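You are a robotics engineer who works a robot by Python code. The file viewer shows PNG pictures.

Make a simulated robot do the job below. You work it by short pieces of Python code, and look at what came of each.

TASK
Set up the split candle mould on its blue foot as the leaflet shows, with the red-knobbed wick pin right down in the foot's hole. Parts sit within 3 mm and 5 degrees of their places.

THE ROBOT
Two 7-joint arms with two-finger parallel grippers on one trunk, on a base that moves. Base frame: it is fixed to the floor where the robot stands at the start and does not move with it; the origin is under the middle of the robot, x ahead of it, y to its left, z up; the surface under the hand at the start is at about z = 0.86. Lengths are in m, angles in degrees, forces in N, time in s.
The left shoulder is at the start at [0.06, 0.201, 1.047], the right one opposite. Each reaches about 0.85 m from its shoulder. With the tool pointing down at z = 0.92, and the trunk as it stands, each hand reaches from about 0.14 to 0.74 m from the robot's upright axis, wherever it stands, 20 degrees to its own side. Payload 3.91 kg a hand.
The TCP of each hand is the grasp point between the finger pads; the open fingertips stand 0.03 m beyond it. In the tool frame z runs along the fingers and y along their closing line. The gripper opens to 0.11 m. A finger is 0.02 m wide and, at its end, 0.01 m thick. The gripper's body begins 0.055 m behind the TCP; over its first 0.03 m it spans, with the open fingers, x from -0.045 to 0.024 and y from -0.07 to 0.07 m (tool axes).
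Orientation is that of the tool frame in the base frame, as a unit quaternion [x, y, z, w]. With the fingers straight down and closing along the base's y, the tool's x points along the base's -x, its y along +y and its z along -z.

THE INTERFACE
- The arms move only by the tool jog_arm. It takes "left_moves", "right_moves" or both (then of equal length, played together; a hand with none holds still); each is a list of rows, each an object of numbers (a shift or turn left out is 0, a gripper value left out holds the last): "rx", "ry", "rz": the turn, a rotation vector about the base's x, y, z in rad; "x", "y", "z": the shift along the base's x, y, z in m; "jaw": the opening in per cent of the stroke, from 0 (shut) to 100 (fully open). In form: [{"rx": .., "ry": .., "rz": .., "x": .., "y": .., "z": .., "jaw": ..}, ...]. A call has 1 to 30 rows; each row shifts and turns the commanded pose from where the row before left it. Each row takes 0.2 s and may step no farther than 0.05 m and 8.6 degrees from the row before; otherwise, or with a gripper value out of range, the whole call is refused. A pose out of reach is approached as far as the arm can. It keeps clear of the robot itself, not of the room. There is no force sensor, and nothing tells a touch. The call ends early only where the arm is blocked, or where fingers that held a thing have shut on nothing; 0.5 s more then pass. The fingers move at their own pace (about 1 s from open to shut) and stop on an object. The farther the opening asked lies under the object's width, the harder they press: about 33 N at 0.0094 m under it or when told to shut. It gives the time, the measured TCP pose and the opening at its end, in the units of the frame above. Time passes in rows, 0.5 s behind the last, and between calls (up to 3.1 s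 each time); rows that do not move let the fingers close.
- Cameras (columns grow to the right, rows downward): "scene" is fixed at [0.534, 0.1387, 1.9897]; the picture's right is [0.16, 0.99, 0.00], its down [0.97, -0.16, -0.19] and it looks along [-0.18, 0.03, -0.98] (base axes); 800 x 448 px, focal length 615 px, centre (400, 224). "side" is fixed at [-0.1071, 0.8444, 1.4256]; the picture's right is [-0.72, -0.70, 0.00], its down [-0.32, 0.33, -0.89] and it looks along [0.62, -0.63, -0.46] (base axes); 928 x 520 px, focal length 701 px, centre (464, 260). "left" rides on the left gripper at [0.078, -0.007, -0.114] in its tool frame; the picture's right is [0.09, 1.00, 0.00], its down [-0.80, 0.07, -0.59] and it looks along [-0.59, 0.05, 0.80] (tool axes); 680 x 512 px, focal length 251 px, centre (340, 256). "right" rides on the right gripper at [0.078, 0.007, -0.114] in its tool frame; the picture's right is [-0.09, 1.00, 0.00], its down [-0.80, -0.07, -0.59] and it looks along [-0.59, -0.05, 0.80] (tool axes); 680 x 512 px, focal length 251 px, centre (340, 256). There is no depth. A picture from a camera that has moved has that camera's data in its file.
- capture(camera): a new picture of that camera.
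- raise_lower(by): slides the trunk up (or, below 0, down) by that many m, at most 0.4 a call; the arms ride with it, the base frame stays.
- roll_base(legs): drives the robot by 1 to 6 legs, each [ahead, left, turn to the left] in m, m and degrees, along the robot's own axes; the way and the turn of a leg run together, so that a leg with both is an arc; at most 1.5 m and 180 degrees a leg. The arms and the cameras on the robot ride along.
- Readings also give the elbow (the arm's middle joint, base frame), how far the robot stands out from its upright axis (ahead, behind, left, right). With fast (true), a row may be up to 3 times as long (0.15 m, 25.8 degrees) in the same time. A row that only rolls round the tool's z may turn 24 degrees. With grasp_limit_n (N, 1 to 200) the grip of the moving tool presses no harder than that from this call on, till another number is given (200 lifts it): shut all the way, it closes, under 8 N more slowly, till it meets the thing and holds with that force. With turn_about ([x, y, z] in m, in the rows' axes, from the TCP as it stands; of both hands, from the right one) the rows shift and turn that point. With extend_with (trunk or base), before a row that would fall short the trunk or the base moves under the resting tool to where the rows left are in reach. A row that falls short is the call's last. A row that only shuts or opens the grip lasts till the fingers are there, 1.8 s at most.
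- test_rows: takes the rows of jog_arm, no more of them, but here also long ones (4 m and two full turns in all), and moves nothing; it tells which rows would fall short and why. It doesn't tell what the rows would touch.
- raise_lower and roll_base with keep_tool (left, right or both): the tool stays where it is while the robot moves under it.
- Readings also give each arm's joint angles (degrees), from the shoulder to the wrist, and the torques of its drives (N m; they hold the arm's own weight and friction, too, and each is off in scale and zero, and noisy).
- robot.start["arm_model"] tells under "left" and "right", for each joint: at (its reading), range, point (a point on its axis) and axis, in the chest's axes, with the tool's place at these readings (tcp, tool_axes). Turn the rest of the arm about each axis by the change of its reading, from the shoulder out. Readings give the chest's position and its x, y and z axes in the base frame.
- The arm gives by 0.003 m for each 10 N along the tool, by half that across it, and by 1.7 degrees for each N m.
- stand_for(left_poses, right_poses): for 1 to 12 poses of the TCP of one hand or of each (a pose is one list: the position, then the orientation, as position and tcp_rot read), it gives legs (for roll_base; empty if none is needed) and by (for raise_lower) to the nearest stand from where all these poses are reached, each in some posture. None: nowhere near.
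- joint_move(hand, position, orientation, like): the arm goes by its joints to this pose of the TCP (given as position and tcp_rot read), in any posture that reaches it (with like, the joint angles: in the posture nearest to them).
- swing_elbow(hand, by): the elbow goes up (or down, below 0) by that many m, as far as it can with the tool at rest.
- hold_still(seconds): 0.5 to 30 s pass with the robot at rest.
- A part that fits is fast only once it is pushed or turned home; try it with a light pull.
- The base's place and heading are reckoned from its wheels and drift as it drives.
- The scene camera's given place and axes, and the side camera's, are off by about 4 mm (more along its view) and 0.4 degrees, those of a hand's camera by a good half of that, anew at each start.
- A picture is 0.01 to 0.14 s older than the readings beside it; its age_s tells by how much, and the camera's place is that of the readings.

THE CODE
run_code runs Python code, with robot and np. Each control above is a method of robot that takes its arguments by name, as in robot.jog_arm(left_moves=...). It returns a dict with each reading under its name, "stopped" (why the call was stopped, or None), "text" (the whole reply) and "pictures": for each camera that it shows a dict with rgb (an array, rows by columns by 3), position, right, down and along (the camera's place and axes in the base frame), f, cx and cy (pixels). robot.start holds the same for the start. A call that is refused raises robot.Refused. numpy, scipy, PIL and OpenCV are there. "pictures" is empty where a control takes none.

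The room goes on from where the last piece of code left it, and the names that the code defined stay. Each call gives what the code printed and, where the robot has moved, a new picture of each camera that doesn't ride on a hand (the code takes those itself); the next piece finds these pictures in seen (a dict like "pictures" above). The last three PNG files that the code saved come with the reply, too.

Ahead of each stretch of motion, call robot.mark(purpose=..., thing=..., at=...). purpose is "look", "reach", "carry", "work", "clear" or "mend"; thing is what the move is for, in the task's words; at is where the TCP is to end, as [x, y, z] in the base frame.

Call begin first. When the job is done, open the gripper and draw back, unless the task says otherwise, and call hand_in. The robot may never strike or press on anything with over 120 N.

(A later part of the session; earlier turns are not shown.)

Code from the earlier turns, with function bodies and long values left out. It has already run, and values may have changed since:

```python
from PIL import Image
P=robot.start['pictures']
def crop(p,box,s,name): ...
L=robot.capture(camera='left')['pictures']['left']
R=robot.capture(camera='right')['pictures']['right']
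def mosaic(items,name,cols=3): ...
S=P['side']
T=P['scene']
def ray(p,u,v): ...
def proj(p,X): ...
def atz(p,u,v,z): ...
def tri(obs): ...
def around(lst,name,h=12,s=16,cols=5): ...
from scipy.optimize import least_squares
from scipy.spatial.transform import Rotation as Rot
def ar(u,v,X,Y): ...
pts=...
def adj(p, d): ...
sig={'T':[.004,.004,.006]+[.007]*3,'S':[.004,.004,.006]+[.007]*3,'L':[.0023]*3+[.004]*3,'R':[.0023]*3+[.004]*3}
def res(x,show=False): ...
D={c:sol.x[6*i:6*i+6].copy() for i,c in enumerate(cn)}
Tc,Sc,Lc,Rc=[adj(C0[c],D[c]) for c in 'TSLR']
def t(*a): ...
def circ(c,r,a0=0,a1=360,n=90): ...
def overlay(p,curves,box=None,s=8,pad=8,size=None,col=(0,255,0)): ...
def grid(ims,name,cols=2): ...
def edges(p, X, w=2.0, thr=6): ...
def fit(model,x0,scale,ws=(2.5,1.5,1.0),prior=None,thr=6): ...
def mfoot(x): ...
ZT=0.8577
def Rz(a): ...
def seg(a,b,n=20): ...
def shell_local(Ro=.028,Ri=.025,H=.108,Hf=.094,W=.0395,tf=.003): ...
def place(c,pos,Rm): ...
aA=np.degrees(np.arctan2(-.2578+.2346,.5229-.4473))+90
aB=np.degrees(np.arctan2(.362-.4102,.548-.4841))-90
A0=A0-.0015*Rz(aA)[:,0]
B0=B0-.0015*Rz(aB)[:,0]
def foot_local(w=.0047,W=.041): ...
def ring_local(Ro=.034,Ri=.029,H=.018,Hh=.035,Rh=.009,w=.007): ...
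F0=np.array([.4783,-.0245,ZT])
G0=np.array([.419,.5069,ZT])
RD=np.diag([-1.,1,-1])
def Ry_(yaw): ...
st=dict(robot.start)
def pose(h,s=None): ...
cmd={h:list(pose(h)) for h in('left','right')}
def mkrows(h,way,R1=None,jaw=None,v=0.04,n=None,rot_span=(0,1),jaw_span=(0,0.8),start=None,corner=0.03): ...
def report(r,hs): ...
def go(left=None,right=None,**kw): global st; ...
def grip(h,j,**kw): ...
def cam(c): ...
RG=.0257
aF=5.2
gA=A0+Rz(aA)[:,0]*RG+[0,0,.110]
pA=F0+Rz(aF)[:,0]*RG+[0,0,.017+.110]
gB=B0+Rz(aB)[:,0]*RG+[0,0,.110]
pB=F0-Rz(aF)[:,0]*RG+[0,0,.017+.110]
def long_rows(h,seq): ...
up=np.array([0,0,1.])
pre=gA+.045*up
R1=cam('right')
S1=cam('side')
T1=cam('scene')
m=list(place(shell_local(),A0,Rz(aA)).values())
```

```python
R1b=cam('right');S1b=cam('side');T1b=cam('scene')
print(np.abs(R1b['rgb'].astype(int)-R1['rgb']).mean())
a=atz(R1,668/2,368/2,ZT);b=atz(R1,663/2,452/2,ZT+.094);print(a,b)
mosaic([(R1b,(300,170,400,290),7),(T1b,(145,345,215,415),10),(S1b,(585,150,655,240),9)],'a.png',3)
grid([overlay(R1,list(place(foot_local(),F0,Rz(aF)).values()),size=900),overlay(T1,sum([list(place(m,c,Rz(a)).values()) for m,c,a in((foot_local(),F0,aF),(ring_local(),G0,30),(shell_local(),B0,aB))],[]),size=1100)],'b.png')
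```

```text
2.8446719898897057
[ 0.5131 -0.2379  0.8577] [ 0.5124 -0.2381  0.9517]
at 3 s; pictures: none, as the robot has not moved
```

View /workdir/runs/start0/a.png

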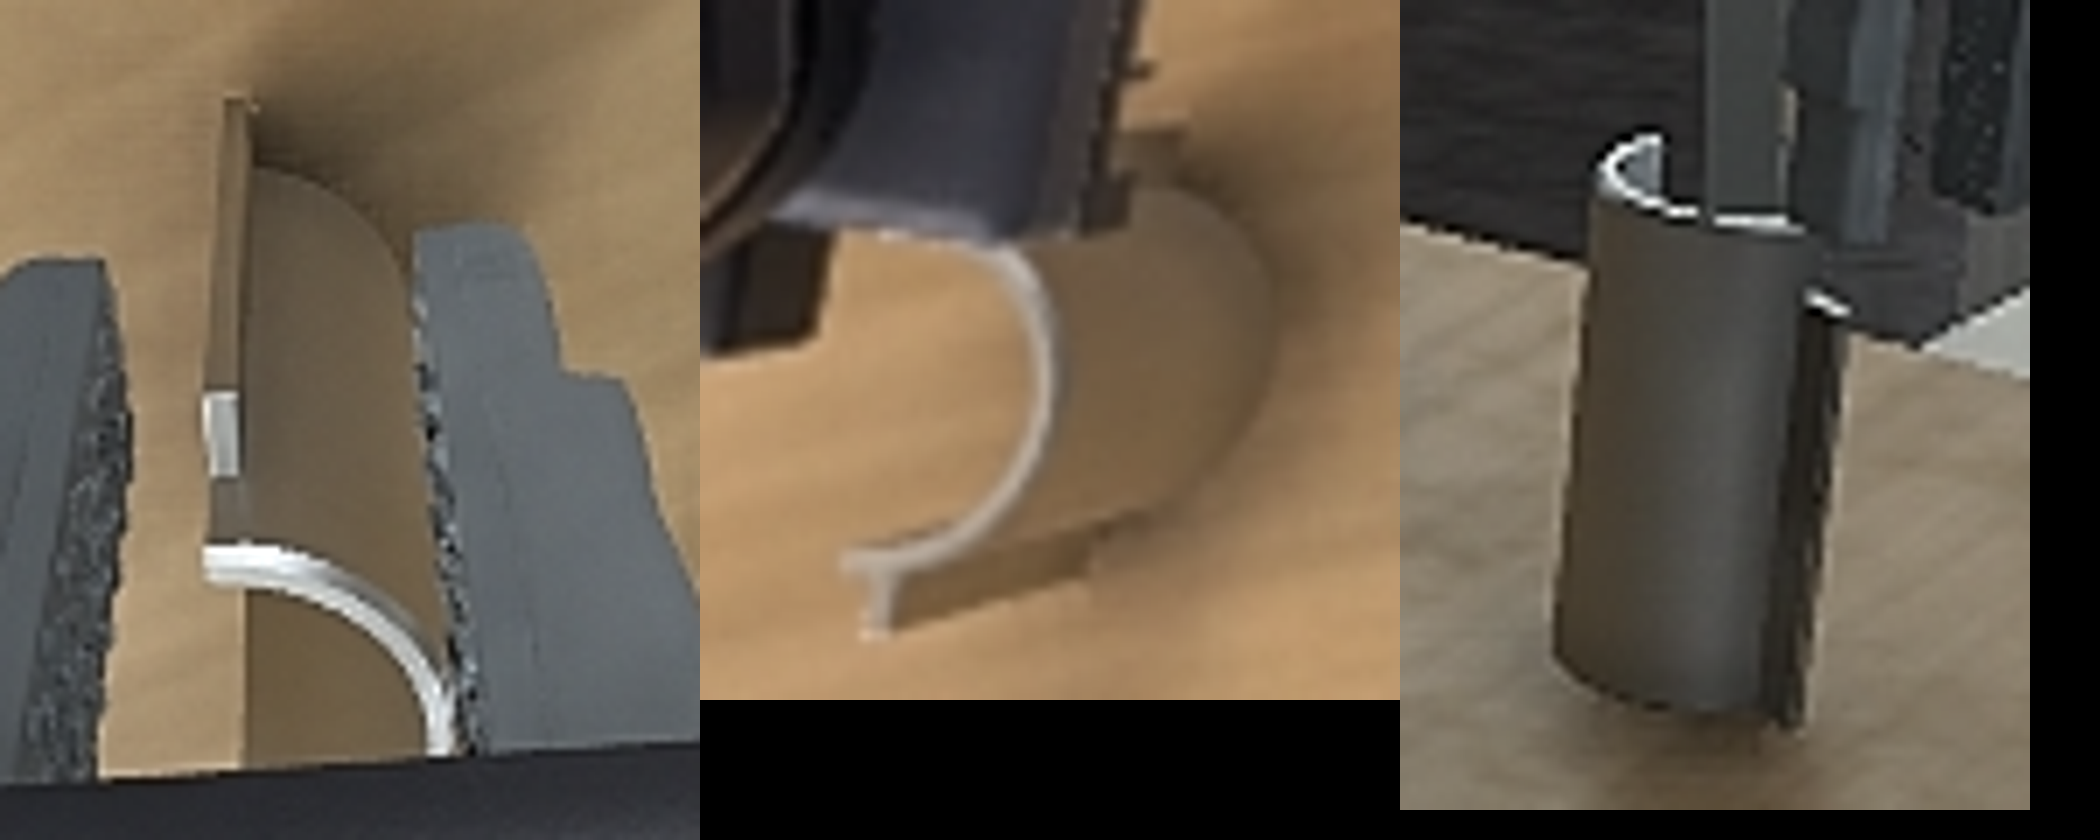

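View /workdir/runs/start0/b.png

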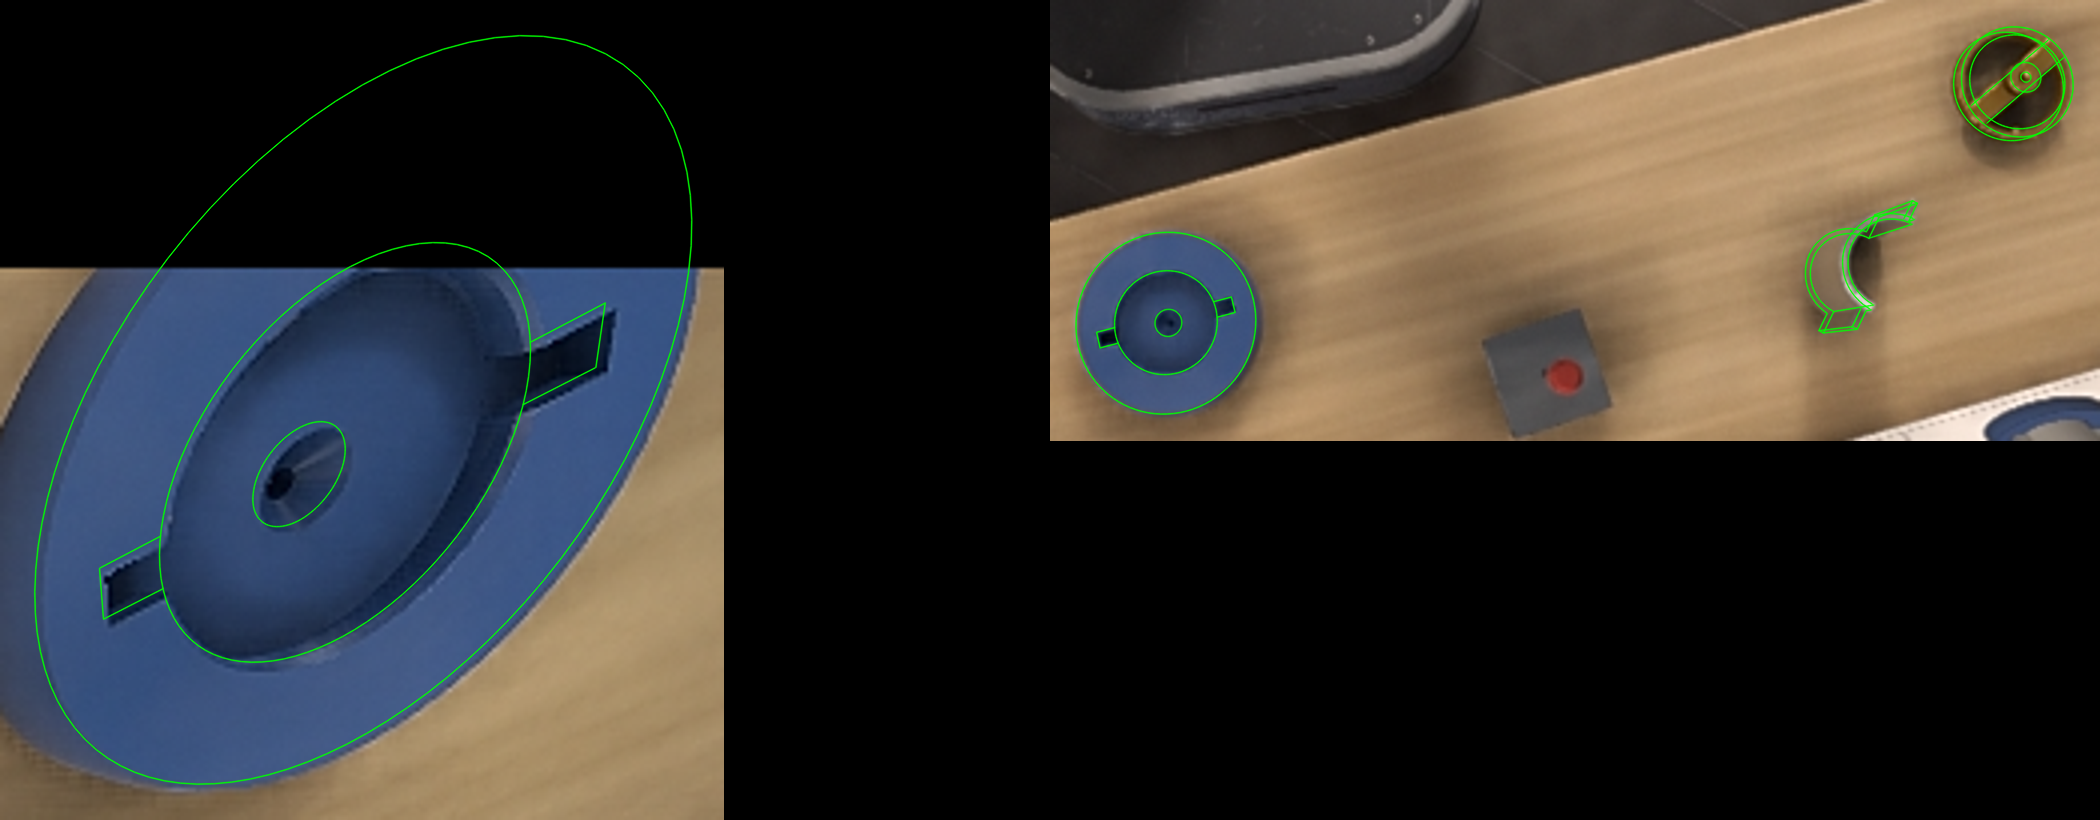

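```python
import os,itertools
_cnt=itertools.count()
def nm(s='p'): return f'{s}{next(_cnt)}.png'
around([(R1,133,200),(R1,519,82),(R1,641,18),(R1,568,53),(R1,575,186),
        (R,377,222),(T,331,386),(R1,598,194),(R,389,229),(T,348,397),
        (R1,462,221),(R,316,226),(T,264,398),(L,150,242),(S,545,229)],nm())
mosaic([(R1,(280,190,400,250),8),(R,(215,200,275,260),8),(R,(410,185,470,245),8),(L,(215,190,275,250),8),(L,(415,205,475,265),8)],nm(),2)
```

```text
at 3 s; pictures: p0.png, p1.png
```

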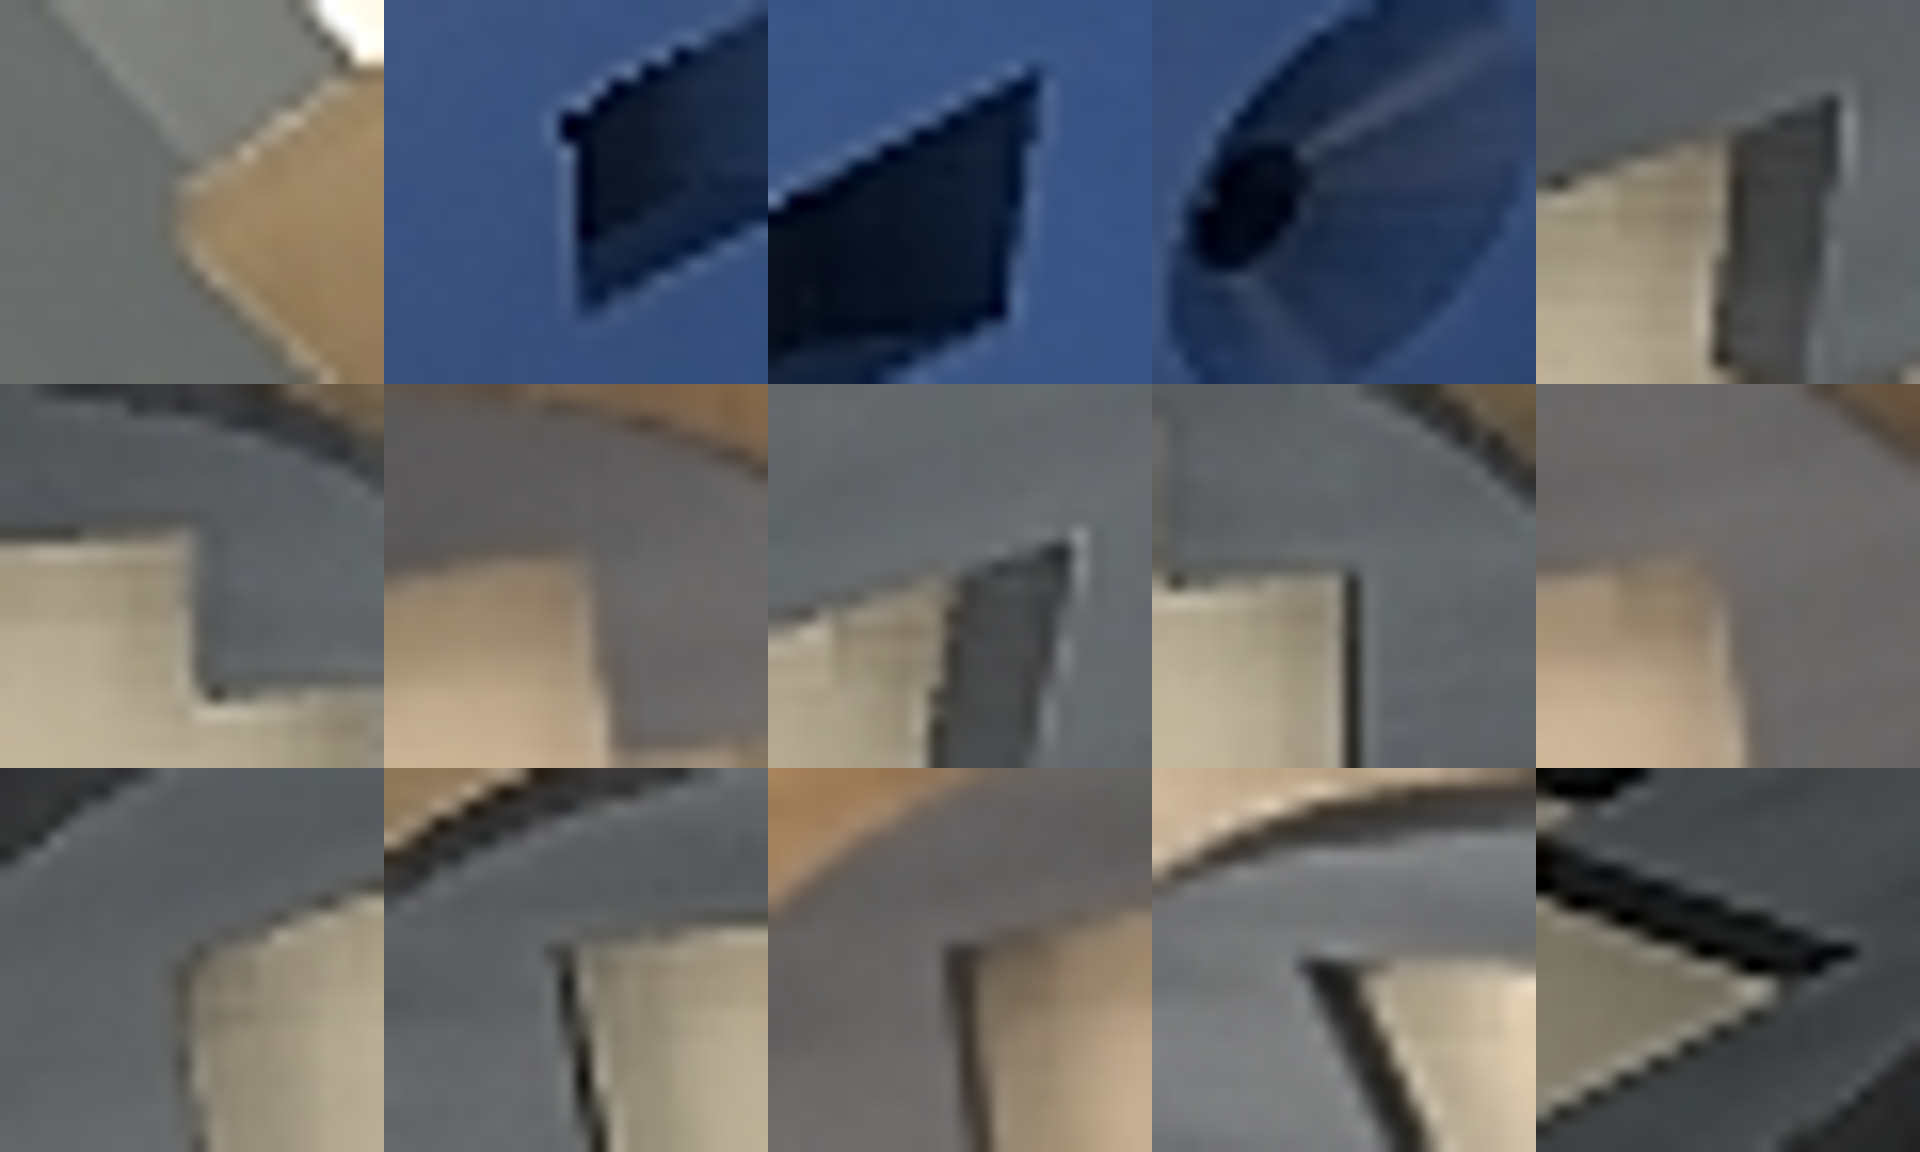

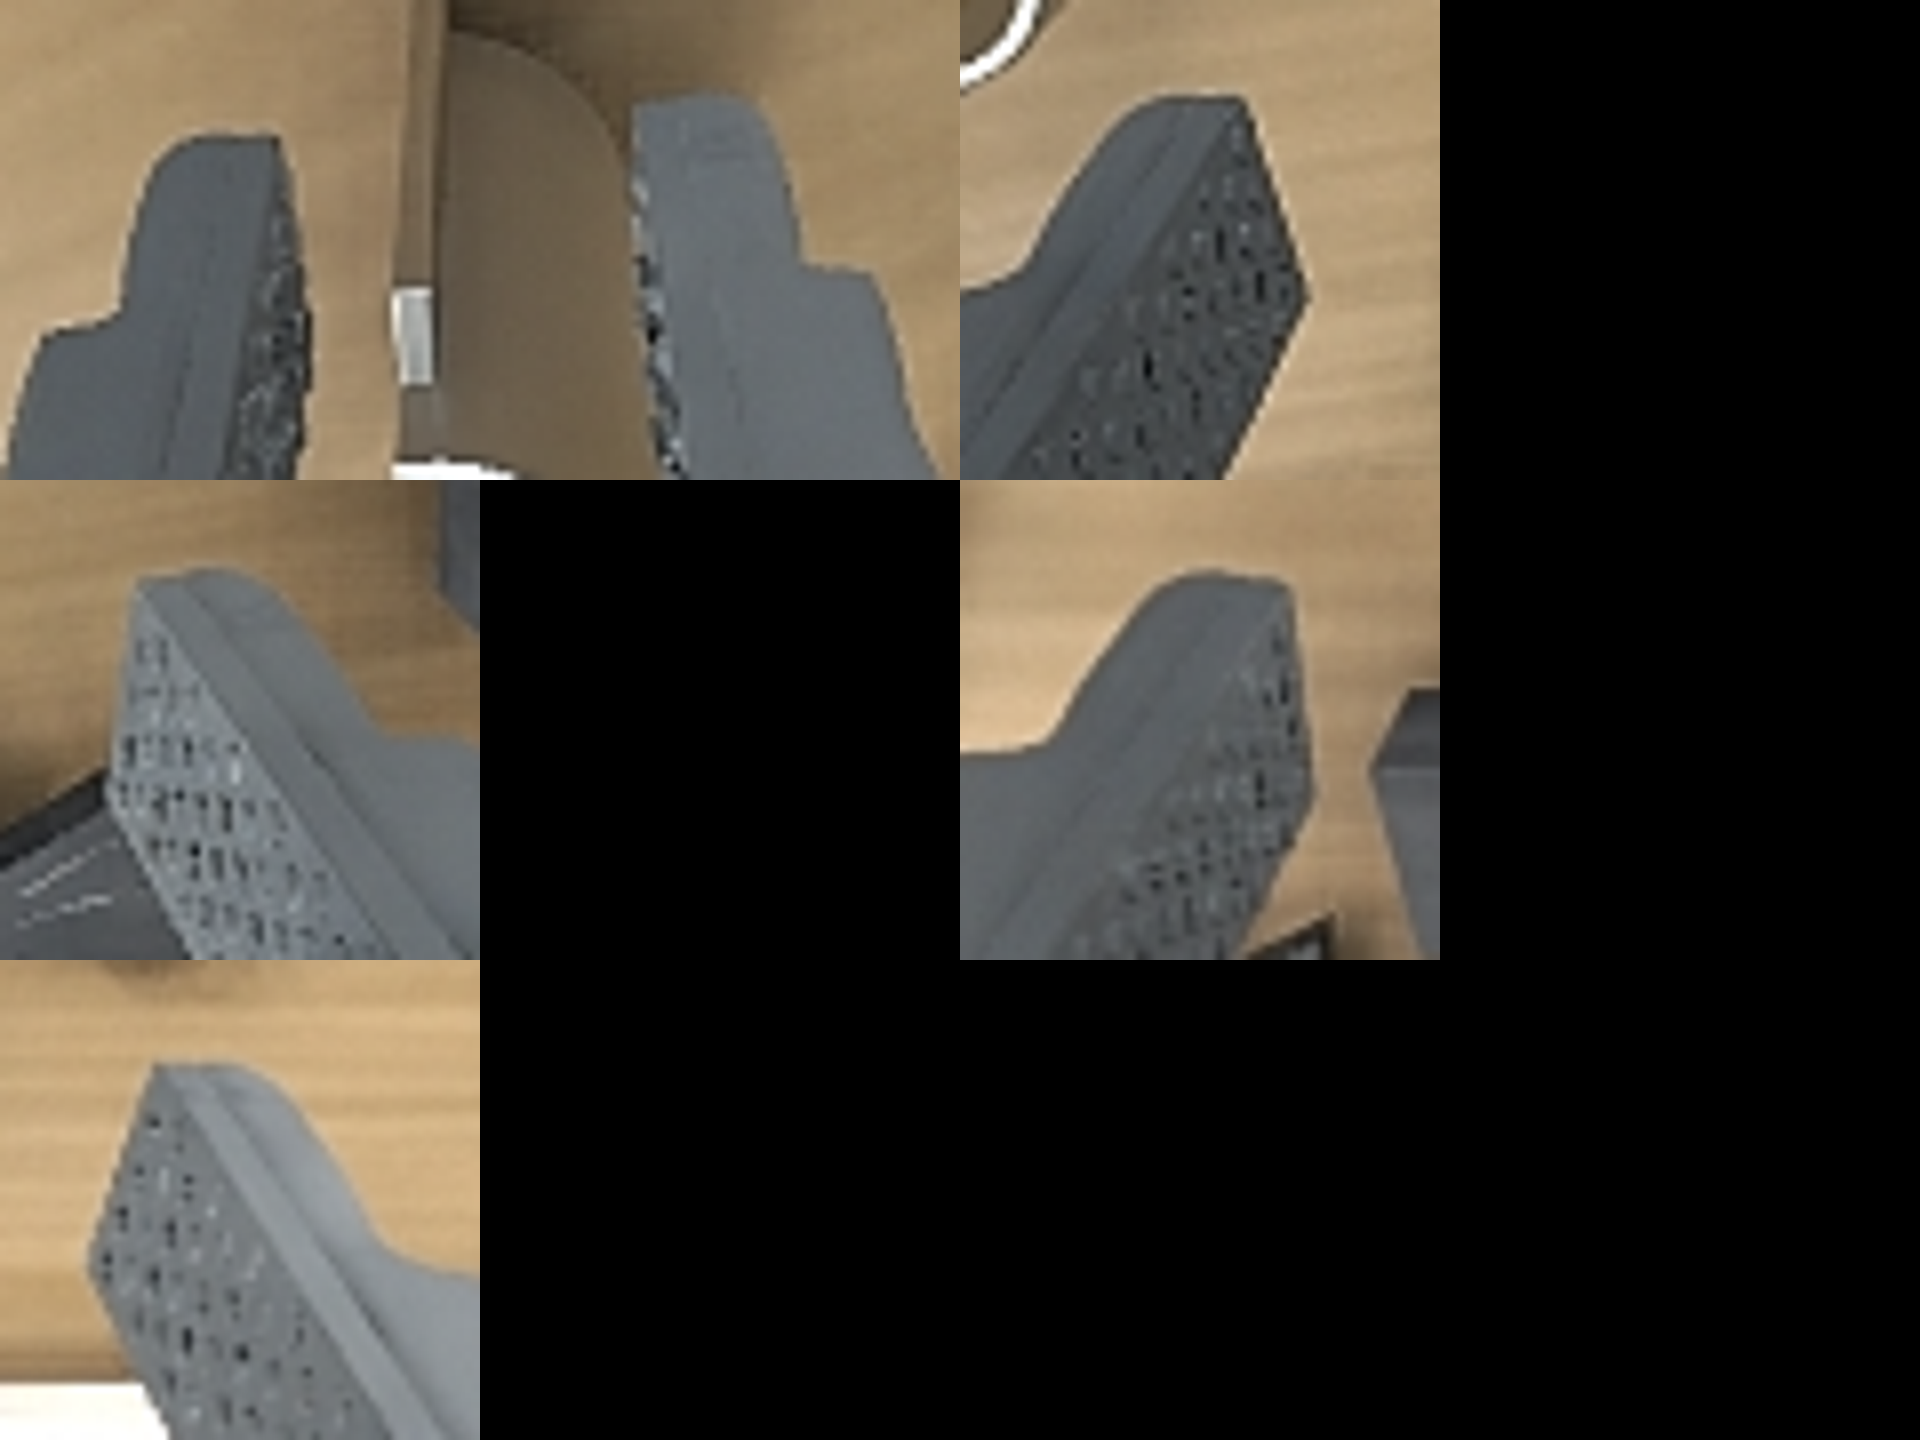

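```python
IM={'T':('T',T),'S':('S',S),'L':('L',L),'R':('R',R),'R1':('R',R1['raw'])}
ST={'L':robot.start,'R':robot.start,'R1':R1['st']}
pts['tr']['R1']=ar(133,200,160,208)
pts['f1']=dict(R1=ar(575,186,1843,92),R=ar(377,222,203,530),T=ar(331,386,582,545))
pts['f2']=dict(R1=ar(598,194,1078,535),R=ar(389,229,1360,568),T=ar(348,397,1716,552))
pts['f3']=dict(R1=ar(462,221,180,958),R=ar(316,226,552,946),T=ar(264,398,945,950),L=ar(150,242,1298,958),S=ar(545,229,1865,948))
pts['n1']=dict(R1=ar(519,82,568,220),R=(320+(768-640)/8,110+416/8),T=(272+(648-560)/8,284+322/8))
pts['n2']=dict(R1=ar(641,18,1024,190),R=(320+(1175-640)/8,110+337/8),T=(272+(1012-560)/8,284+228/8))
pts['Afb']=dict(R1=(300+236/7,170+97/7),S=(585+(1797-1400)/9,150+730/9))
pts['Aft']=dict(R1=(300+220/7,170+392/7),S=(585+(1845-1400)/9,150+312/9))
pts['Arim']=dict(T=(145+(840-700)/10,345+562/10),S=(585+(1662-1400)/9,150+138/9))
fing=[('R1',1,-1,280+279/8,190+135/8),('R1',1,1,280+632/8,190+103/8),
('R',1,-1,215+(1245-960)/8,200+97/8),('R',-1,-1,215+(1311-960)/8,200+298/8),('R',1,1,410+136/8,185+(578-480)/8),('R',-1,1,410+104/8,185+(805-480)/8),
('L',1,-1,215+(1291-960)/8,190+(582-480)/8),('L',-1,-1,215+(1316-960)/8,190+(803-480)/8),('L',1,1,415+155/8,205+(1062-960)/8),('L',-1,1,415+85/8,205+(1265-960)/8)]
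def bundle(show=False):
    global D,CC,PX,FG
    names=list(pts);ims=[k for k in IM if k not in('T','S')]
    X0=np.array([tri([(IM[c][1],*uv) for c,uv in pts[n].items()])[0] for n in names])
    nI=len(ims)
    def cams(x):
        Dd={c:x[6*i:6*i+6] for i,c in enumerate('TSLR')}
        base={k:adj(p,Dd[c]) for k,(c,p) in IM.items()};cs=dict(base)
        for j,k in enumerate(ims): cs[k]=adj(base[k],x[27+6*j:33+6*j])
        return Dd,base,cs
    def res(x,show=False):
        Dd,base,cs=cams(x);X=x[27+6*nI:].reshape(-1,3);r=[]
        for n,Xi in zip(names,X):
            e={c:proj(cs[c],Xi)[0]-uv for c,uv in pts[n].items()}
            if show: print(n,Xi,round(max(np.abs(v).max() for v in e.values()),2))
            for v in e.values(): r+=list(v/0.35)
        for k,sx,sy,u,v in fing:
            h='left' if k[0]=='L' else 'right';p,Rm=pose(h,ST[k]);w=ST[k][h+'_width']
            e=proj(base[k],p+Rm@[sx*(.01+x[24]),sy*(w/2+x[25]),.03+x[26]])[0]-[u,v];r+=list(e/.4)
            if show: print(k,np.round(e,1),end=' ')
        for c in 'TSLR': r+=list(Dd[c]/sig[c])
        r+=list(x[24:27]/[.001,.001,.002])
        r+=list(x[27:27+6*nI]/np.tile([.0006]*3+[.001]*3,nI))
        return np.array(r)
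    so=least_squares(res,np.r_[np.zeros(27+6*nI),X0.ravel()],x_scale=1e-3,loss='soft_l1',f_scale=2)
    res(so.x,show);D,base,CC=cams(so.x);PX=dict(zip(names,so.x[27+6*nI:].reshape(-1,3)));FG=so.x[24:27]
    print('\ncost',so.cost,'\n',so.x[:24].reshape(4,6),FG,'\n',dict(zip(ims,so.x[27:27+6*nI].reshape(-1,6))))
bundle(True)
far=atz(CC['T'],145+(878-700)/10,345+638/10,PX['Aft'][2]);print(far,np.linalg.norm(far-PX['Aft']))
aA=np.degrees(np.arctan2(*(far-PX['Aft'])[1::-1]))+90;A0=(far+PX['Aft'])/2-.0015*Rz(aA)[:,0];A0[2]=PX['Afb'][2];print(A0,aA)
def withrgb(c,p): q={k:v for k,v in c.items() if k!='_f'};q['rgb']=p['rgb'];return q
SH=shell_local(Ro=.0285,Ri=.025,H=.109)
m=list(place(SH,A0,Rz(aA)).values())
grid([overlay(p,m,size=800,pad=8) for p in (CC['R1'],withrgb(CC['S'],S1),withrgb(CC['T'],T1))],nm(),3)
```

```text
hole [ 0.4779 -0.0249  0.8775] 0.12
bA [0.5194 0.1577 0.9034] 0.29
bB [0.5102 0.2157 0.9044] 0.27
bC [0.5678 0.2248 0.9046] 0.25
bD [0.5771 0.1671 0.9046] 0.48
bA0 [0.5189 0.1579 0.8598] 0.39
bB0 [0.5102 0.2161 0.8605] 0.29
hub [0.4187 0.5043 0.8938] 0.47
knob [0.5458 0.1945 1.0274] 0.95
tl [0.3297 0.6525 0.8631] 0.1
tr [ 0.4443 -0.4625  0.8595] 0.38
lf [0.6287 0.2455 0.8699] 0.38
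lf2 [0.586  0.6453 0.8684] 0.16
tail [0.7166 0.1333 0.8752] 0.23
eye [ 0.6789 -0.166   0.8777] 0.26
f1 [0.598  0.0024 0.8756] 0.23
f2 [0.6213 0.0269 0.8758] 0.27
f3 [ 0.5999 -0.1185  0.8771] 0.27
n1 [ 0.4824 -0.0659  0.8869] 0.48
n2 [0.4742 0.016  0.8872] 0.37
Afb [ 0.5118 -0.2386  0.8602] 0.37
Aft [ 0.5113 -0.2383  0.9542] 0.02
Arim [ 0.5733 -0.2621  0.9699] 0.17
R1 [-0.9 -0.9] R1 [-1.  -0.4] R [0.3 0.2] R [0.3 0.5] R [0.2 1.1] R [ 0.7 -0.1] L [0.  0.1] L [ 0.1 -0.4] L [-0.   0.1] L [-0.1  0. ] 
cost 41.345783927561214 
 [[-0.001  -0.0001  0.0023 -0.0108 -0.0022  0.0015]
 [ 0.0004  0.0019  0.0023  0.004  -0.0002 -0.0005]
 [-0.0013 -0.0023 -0.0005  0.001  -0.005  -0.0042]
 [ 0.0008  0.0007 -0.001  -0.0013  0.0046 -0.0018]] [-0.0004  0.0005 -0.0004] 
 {'L': array([-0.0001,  0.0005, -0.0003, -0.0002, -0.0003, -0.0005]), 'R': array([ 0.0002,  0.    ,  0.    , -0.0001, -0.0004,  0.001 ]), 'R1': array([-0.0001, -0.0005,  0.0002,  0.0002,  0.0004, -0.0011])}
[ 0.587  -0.2632  0.9542] 0.07964200593305817
[ 0.5487 -0.2522  0.8602] 71.736523987985
at 3 s; pictures: none, as the robot has not moved
```

```python
r=robot.capture(camera='right');print(r.keys(),r['text'])
def camtool(p,h,s):
    tp,Rm=pose(h,s);return Rm.T@(p['position']-tp),Rm.T@np.stack([p['right'],p['down'],p['along']],1)
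print(camtool(R,'right',robot.start),camtool(P['right'],'right',robot.start),camtool(R1['raw'],'right',st),camtool(r['pictures']['right'],'right',st),camtool(L,'left',robot.start),sep='\n')
print(st['text'])
def grid(ims,name=None,cols=2):
    w=max(i.width for i in ims);h=max(i.height for i in ims);rows=(len(ims)+cols-1)//cols
    M=Image.new('RGB',(w*cols,h*rows))
    for k,i in enumerate(ims): M.paste(i,((k%cols)*w,(k//cols)*h))
    M.thumbnail((1990,1990));M.save(name or nm())
grid([overlay(p,m,size=800,pad=8) for p in (CC['R1'],withrgb(CC['S'],S1),withrgb(CC['T'],T1))],nm(),3)
```

```text
dict_keys(['stopped', 'text', 'taken', 'pictures']) taken
(array([ 0.0773,  0.0062, -0.1144]), array([[-0.0888, -0.8016, -0.5912],
       [ 0.9961, -0.071 , -0.0534],
       [ 0.0009, -0.5936,  0.8047]]))
(array([ 0.0773,  0.0062, -0.1144]), array([[-0.0888, -0.8016, -0.5912],
       [ 0.9961, -0.071 , -0.0534],
       [ 0.0009, -0.5936,  0.8047]]))
(array([ 0.0767,  0.0076, -0.1146]), array([[-0.0905, -0.8008, -0.5921],
       [ 0.9958, -0.0709, -0.0562],
       [ 0.003 , -0.5947,  0.8039]]))
(array([ 0.0767,  0.0076, -0.1146]), array([[-0.0905, -0.8008, -0.5921],
       [ 0.9958, -0.0709, -0.0562],
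       [ 0.003 , -0.5947,  0.8039]]))
(array([ 0.0768, -0.0075, -0.1133]), array([[ 0.087 , -0.8006, -0.5928],
       [ 0.9962,  0.0716,  0.0495],
       [ 0.0027, -0.595 ,  0.8037]]))
clock: 2.9
left_position: [0.334, 0.2956, 1.2311]
left_tcp_rot: [0.0, 1.0, 0.0, 0.0]
left_width: 0.1098
left_joint angles: [0.2, -5.0, 8.7, 83.4, -19.6, 103.9, 4.2]
left_joint torques: [-1.74, -4.77, 2.35, -5.21, 0.05, 0.02, -0.01]
left_elbow: [0.0336, 0.3155, 1.3623]
right_position: [0.4922, -0.2251, 1.0139]
right_tcp_rot: [0.148, 0.989, 0.001, 0.0]
right_width: 0.0267
right_joint angles: [-34.2, 32.0, -42.8, 88.8, 1.2, 65.2, 13.0]
right_joint torques: [-4.66, -10.24, 0.12, -5.64, -0.07, 0.05, 0.03]
right_elbow: [0.2087, -0.2043, 1.3467]
right joints allow a turn about the tool's z of: [200.0, -210.0]
trunk travel left (down, up): [-0.491, 0.099]
robot x, y, heading: [0.0034, -0.0034, 0.3]
stands out: [0.54, 0.287, 0.38, 0.297]
chest position: [0.0012, -0.0007, 1.0456]
chest axes: [[1.0, 0.0, -0.0014], [0.0, 1.0, -0.0003], [0.0014, 0.0003, 1.0]]
at 3 s; pictures: p3.png
```

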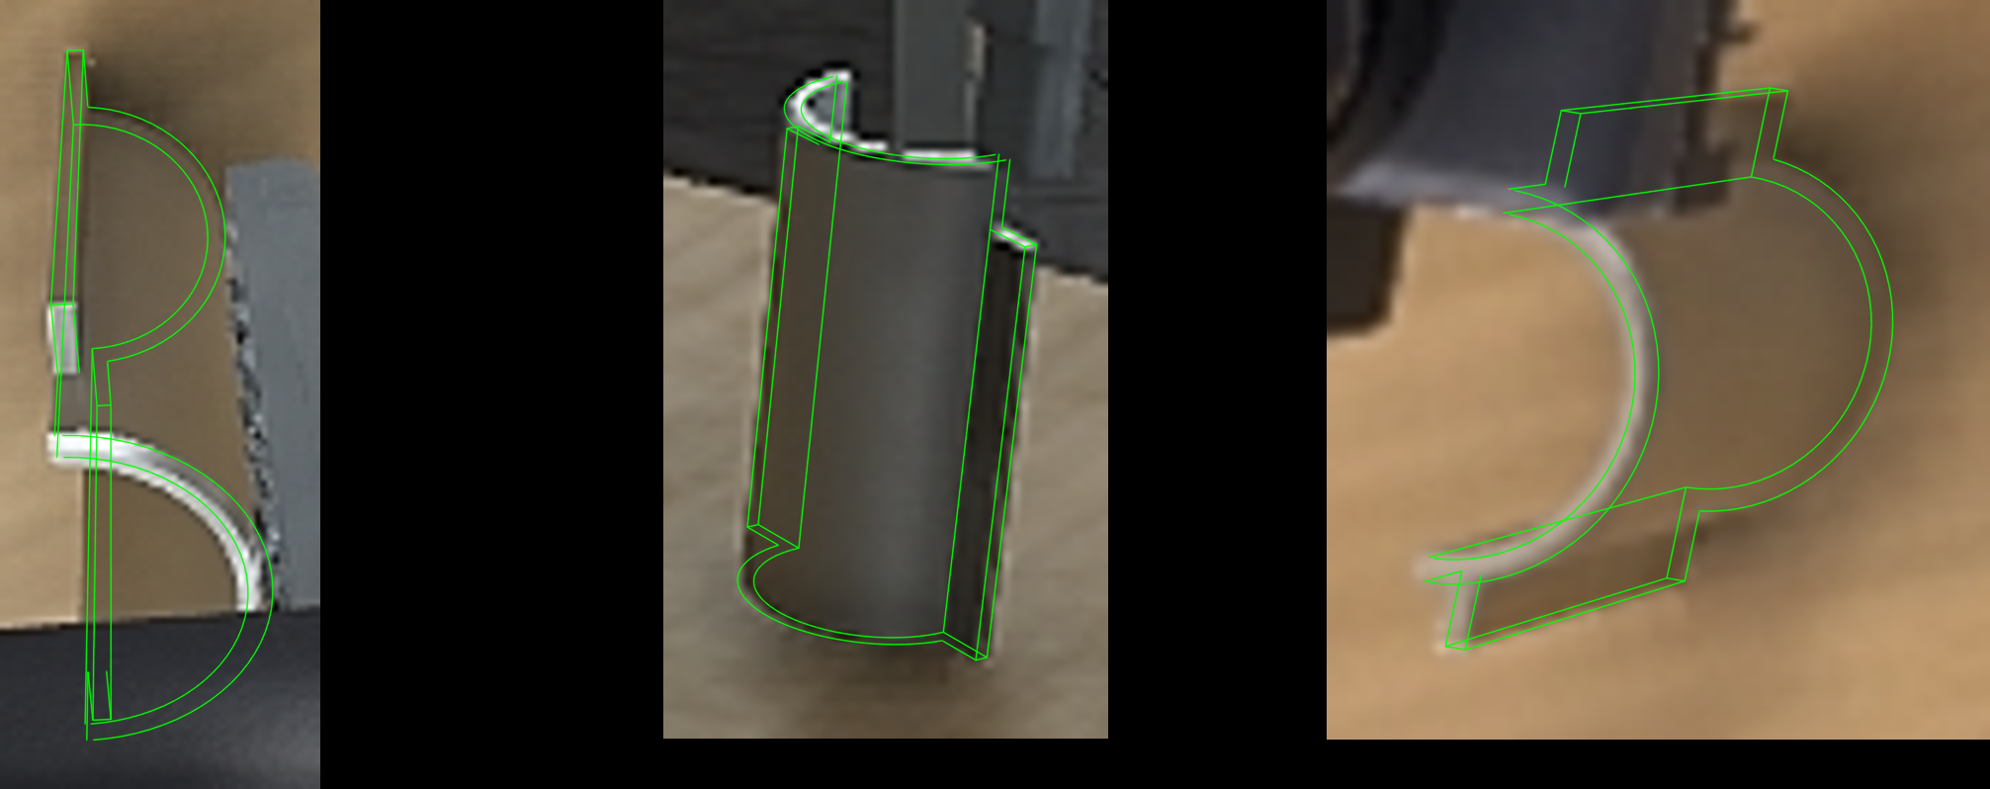

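```python
ZT=0.8602
Mi=np.diag([1,-1,1.]);Mc=np.diag([-1,1,1.])
_Rs=[camtool(R,'right',robot.start)[1],camtool(R1['raw'],'right',st)[1],Mi@camtool(L,'left',robot.start)[1]@Mc]
RCT={'right':Rot.from_matrix(np.array(_Rs)).mean().as_matrix()};RCT['left']=Mi@RCT['right']@Mc
PCT={'right':np.array([.0776,.0069,-.1141]),'left':np.array([.0776,-.0069,-.1141])}
def tool_from_cam(p,h):
    p=p.get('raw',p);M=Rot.from_matrix(np.stack([p['right'],p['down'],p['along']],1)).as_matrix()
    Rm=M@RCT[h].T;return p['position']-Rm@PCT[h],Rm
print(tool_from_cam(R1,'right')[0]-cmd['right'][0])
aA=71.4;A0=np.array([.5486,-.2526,ZT])
gA=A0+Rz(aA)[:,0]*RG+[0,0,.110]
cmd['right'][0]=cmd['right'][0]+[0,-.0012,.0007]
robot.mark(purpose='reach',thing='first mould half',at=gA.tolist())
go(right=mkrows('right',[gA+.046*up,gA],Ry_(aA-90),v=.022,corner=.01))
R2=cam('right');S2=cam('side')
print(tool_from_cam(R2,'right')[0]-cmd['right'][0])
m=list(place(SH,A0,Rz(aA)).values())
grid([overlay(R2,m,size=950,pad=30),overlay(S2,m,size=950,pad=30)])
```

```text
[ 0.001  -0.002   0.0017]
t 4.7 stopped None
right [ 0.5562 -0.2269  0.9712] err mm [-0.6  1.3  1. ] rot err [-0.13 -0.09  0.3 ] w 0.0267 
  q [-24.8, 44.1, -38.5, 76.3, 6.1, 64.9, 11.3] tau [-4.59, -14.37, -0.44, -5.26, -0.08, -0.08, 0.0]
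[ 0.0005  0.0013 -0.0005]
at 5 s; pictures: scene, side, p4.png
```

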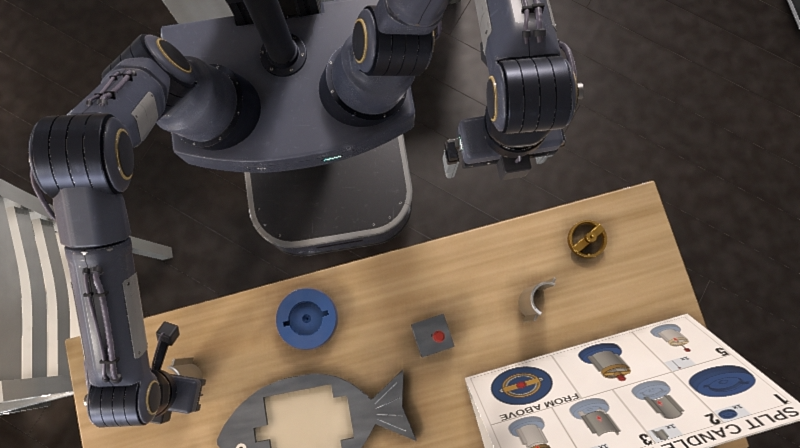

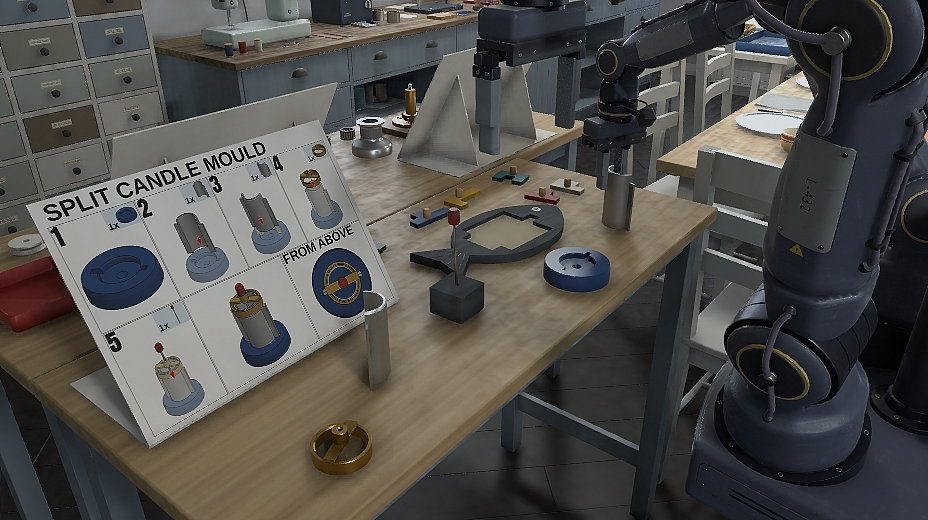

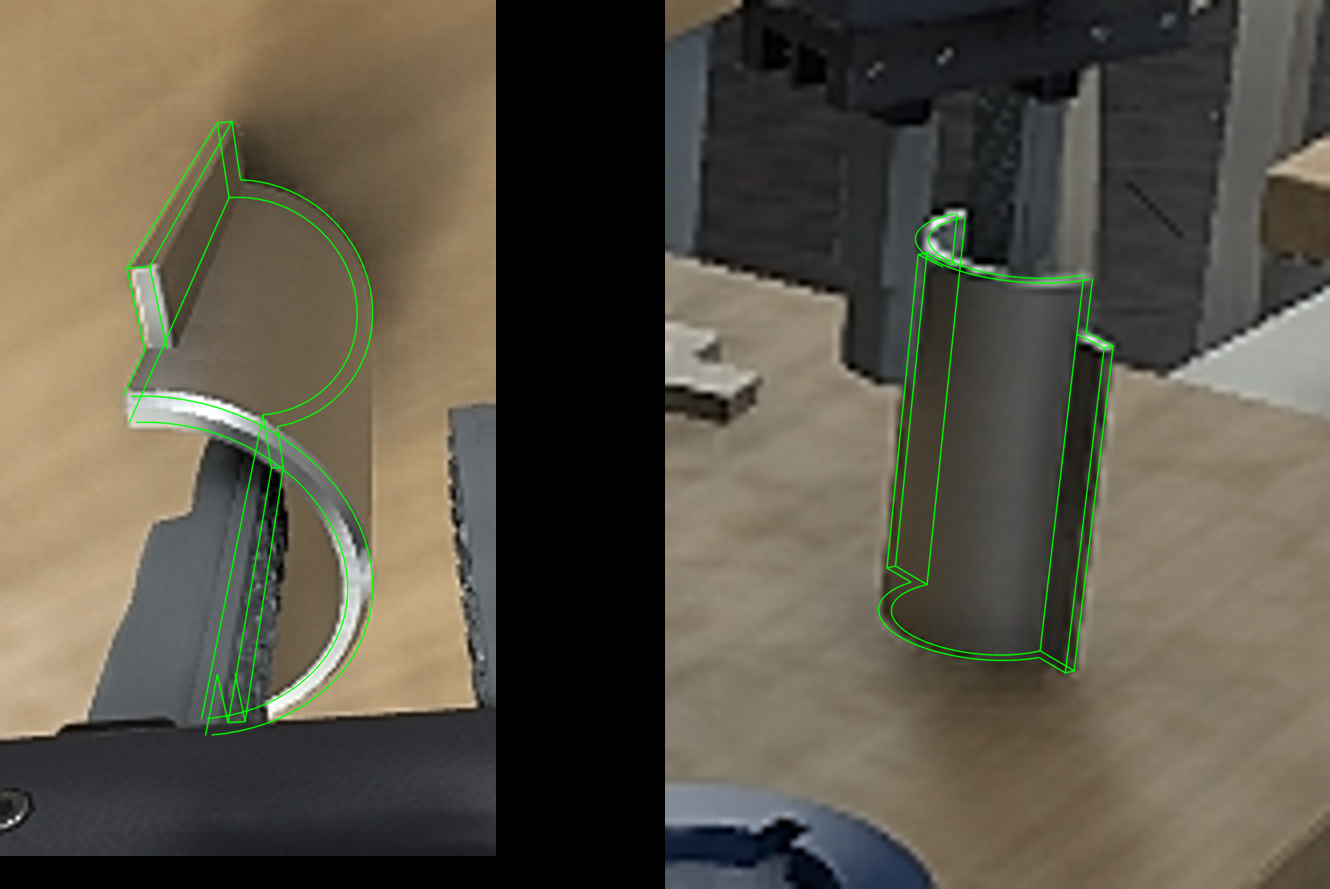

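```python
grip('right',0,grasp_limit_n=25)
R3=cam('right');S3=cam('side')
print(tool_from_cam(R3,'right')[0]-cmd['right'][0])
grid([overlay(R3,m,size=950,pad=30),overlay(S3,m,size=950,pad=30)])
mosaic([(R2,(280,115,380,290),6),(R3,(280,115,380,290),6)],nm(),2)
```

```text
t 6.5 stopped None
right [ 0.5561 -0.2273  0.9717] err mm [-0.7  0.9  1.5] rot err [-0.32  0.17 -0.16] w 0.0053 
  q [-25.0, 44.2, -38.7, 76.1, 6.1, 65.1, 11.9] tau [-5.8, -12.56, -0.11, -5.08, 0.12, 0.04, 0.07]
[-0.0005  0.0003  0.0014]
at 7 s; pictures: scene, side, p5.png, p6.png
```

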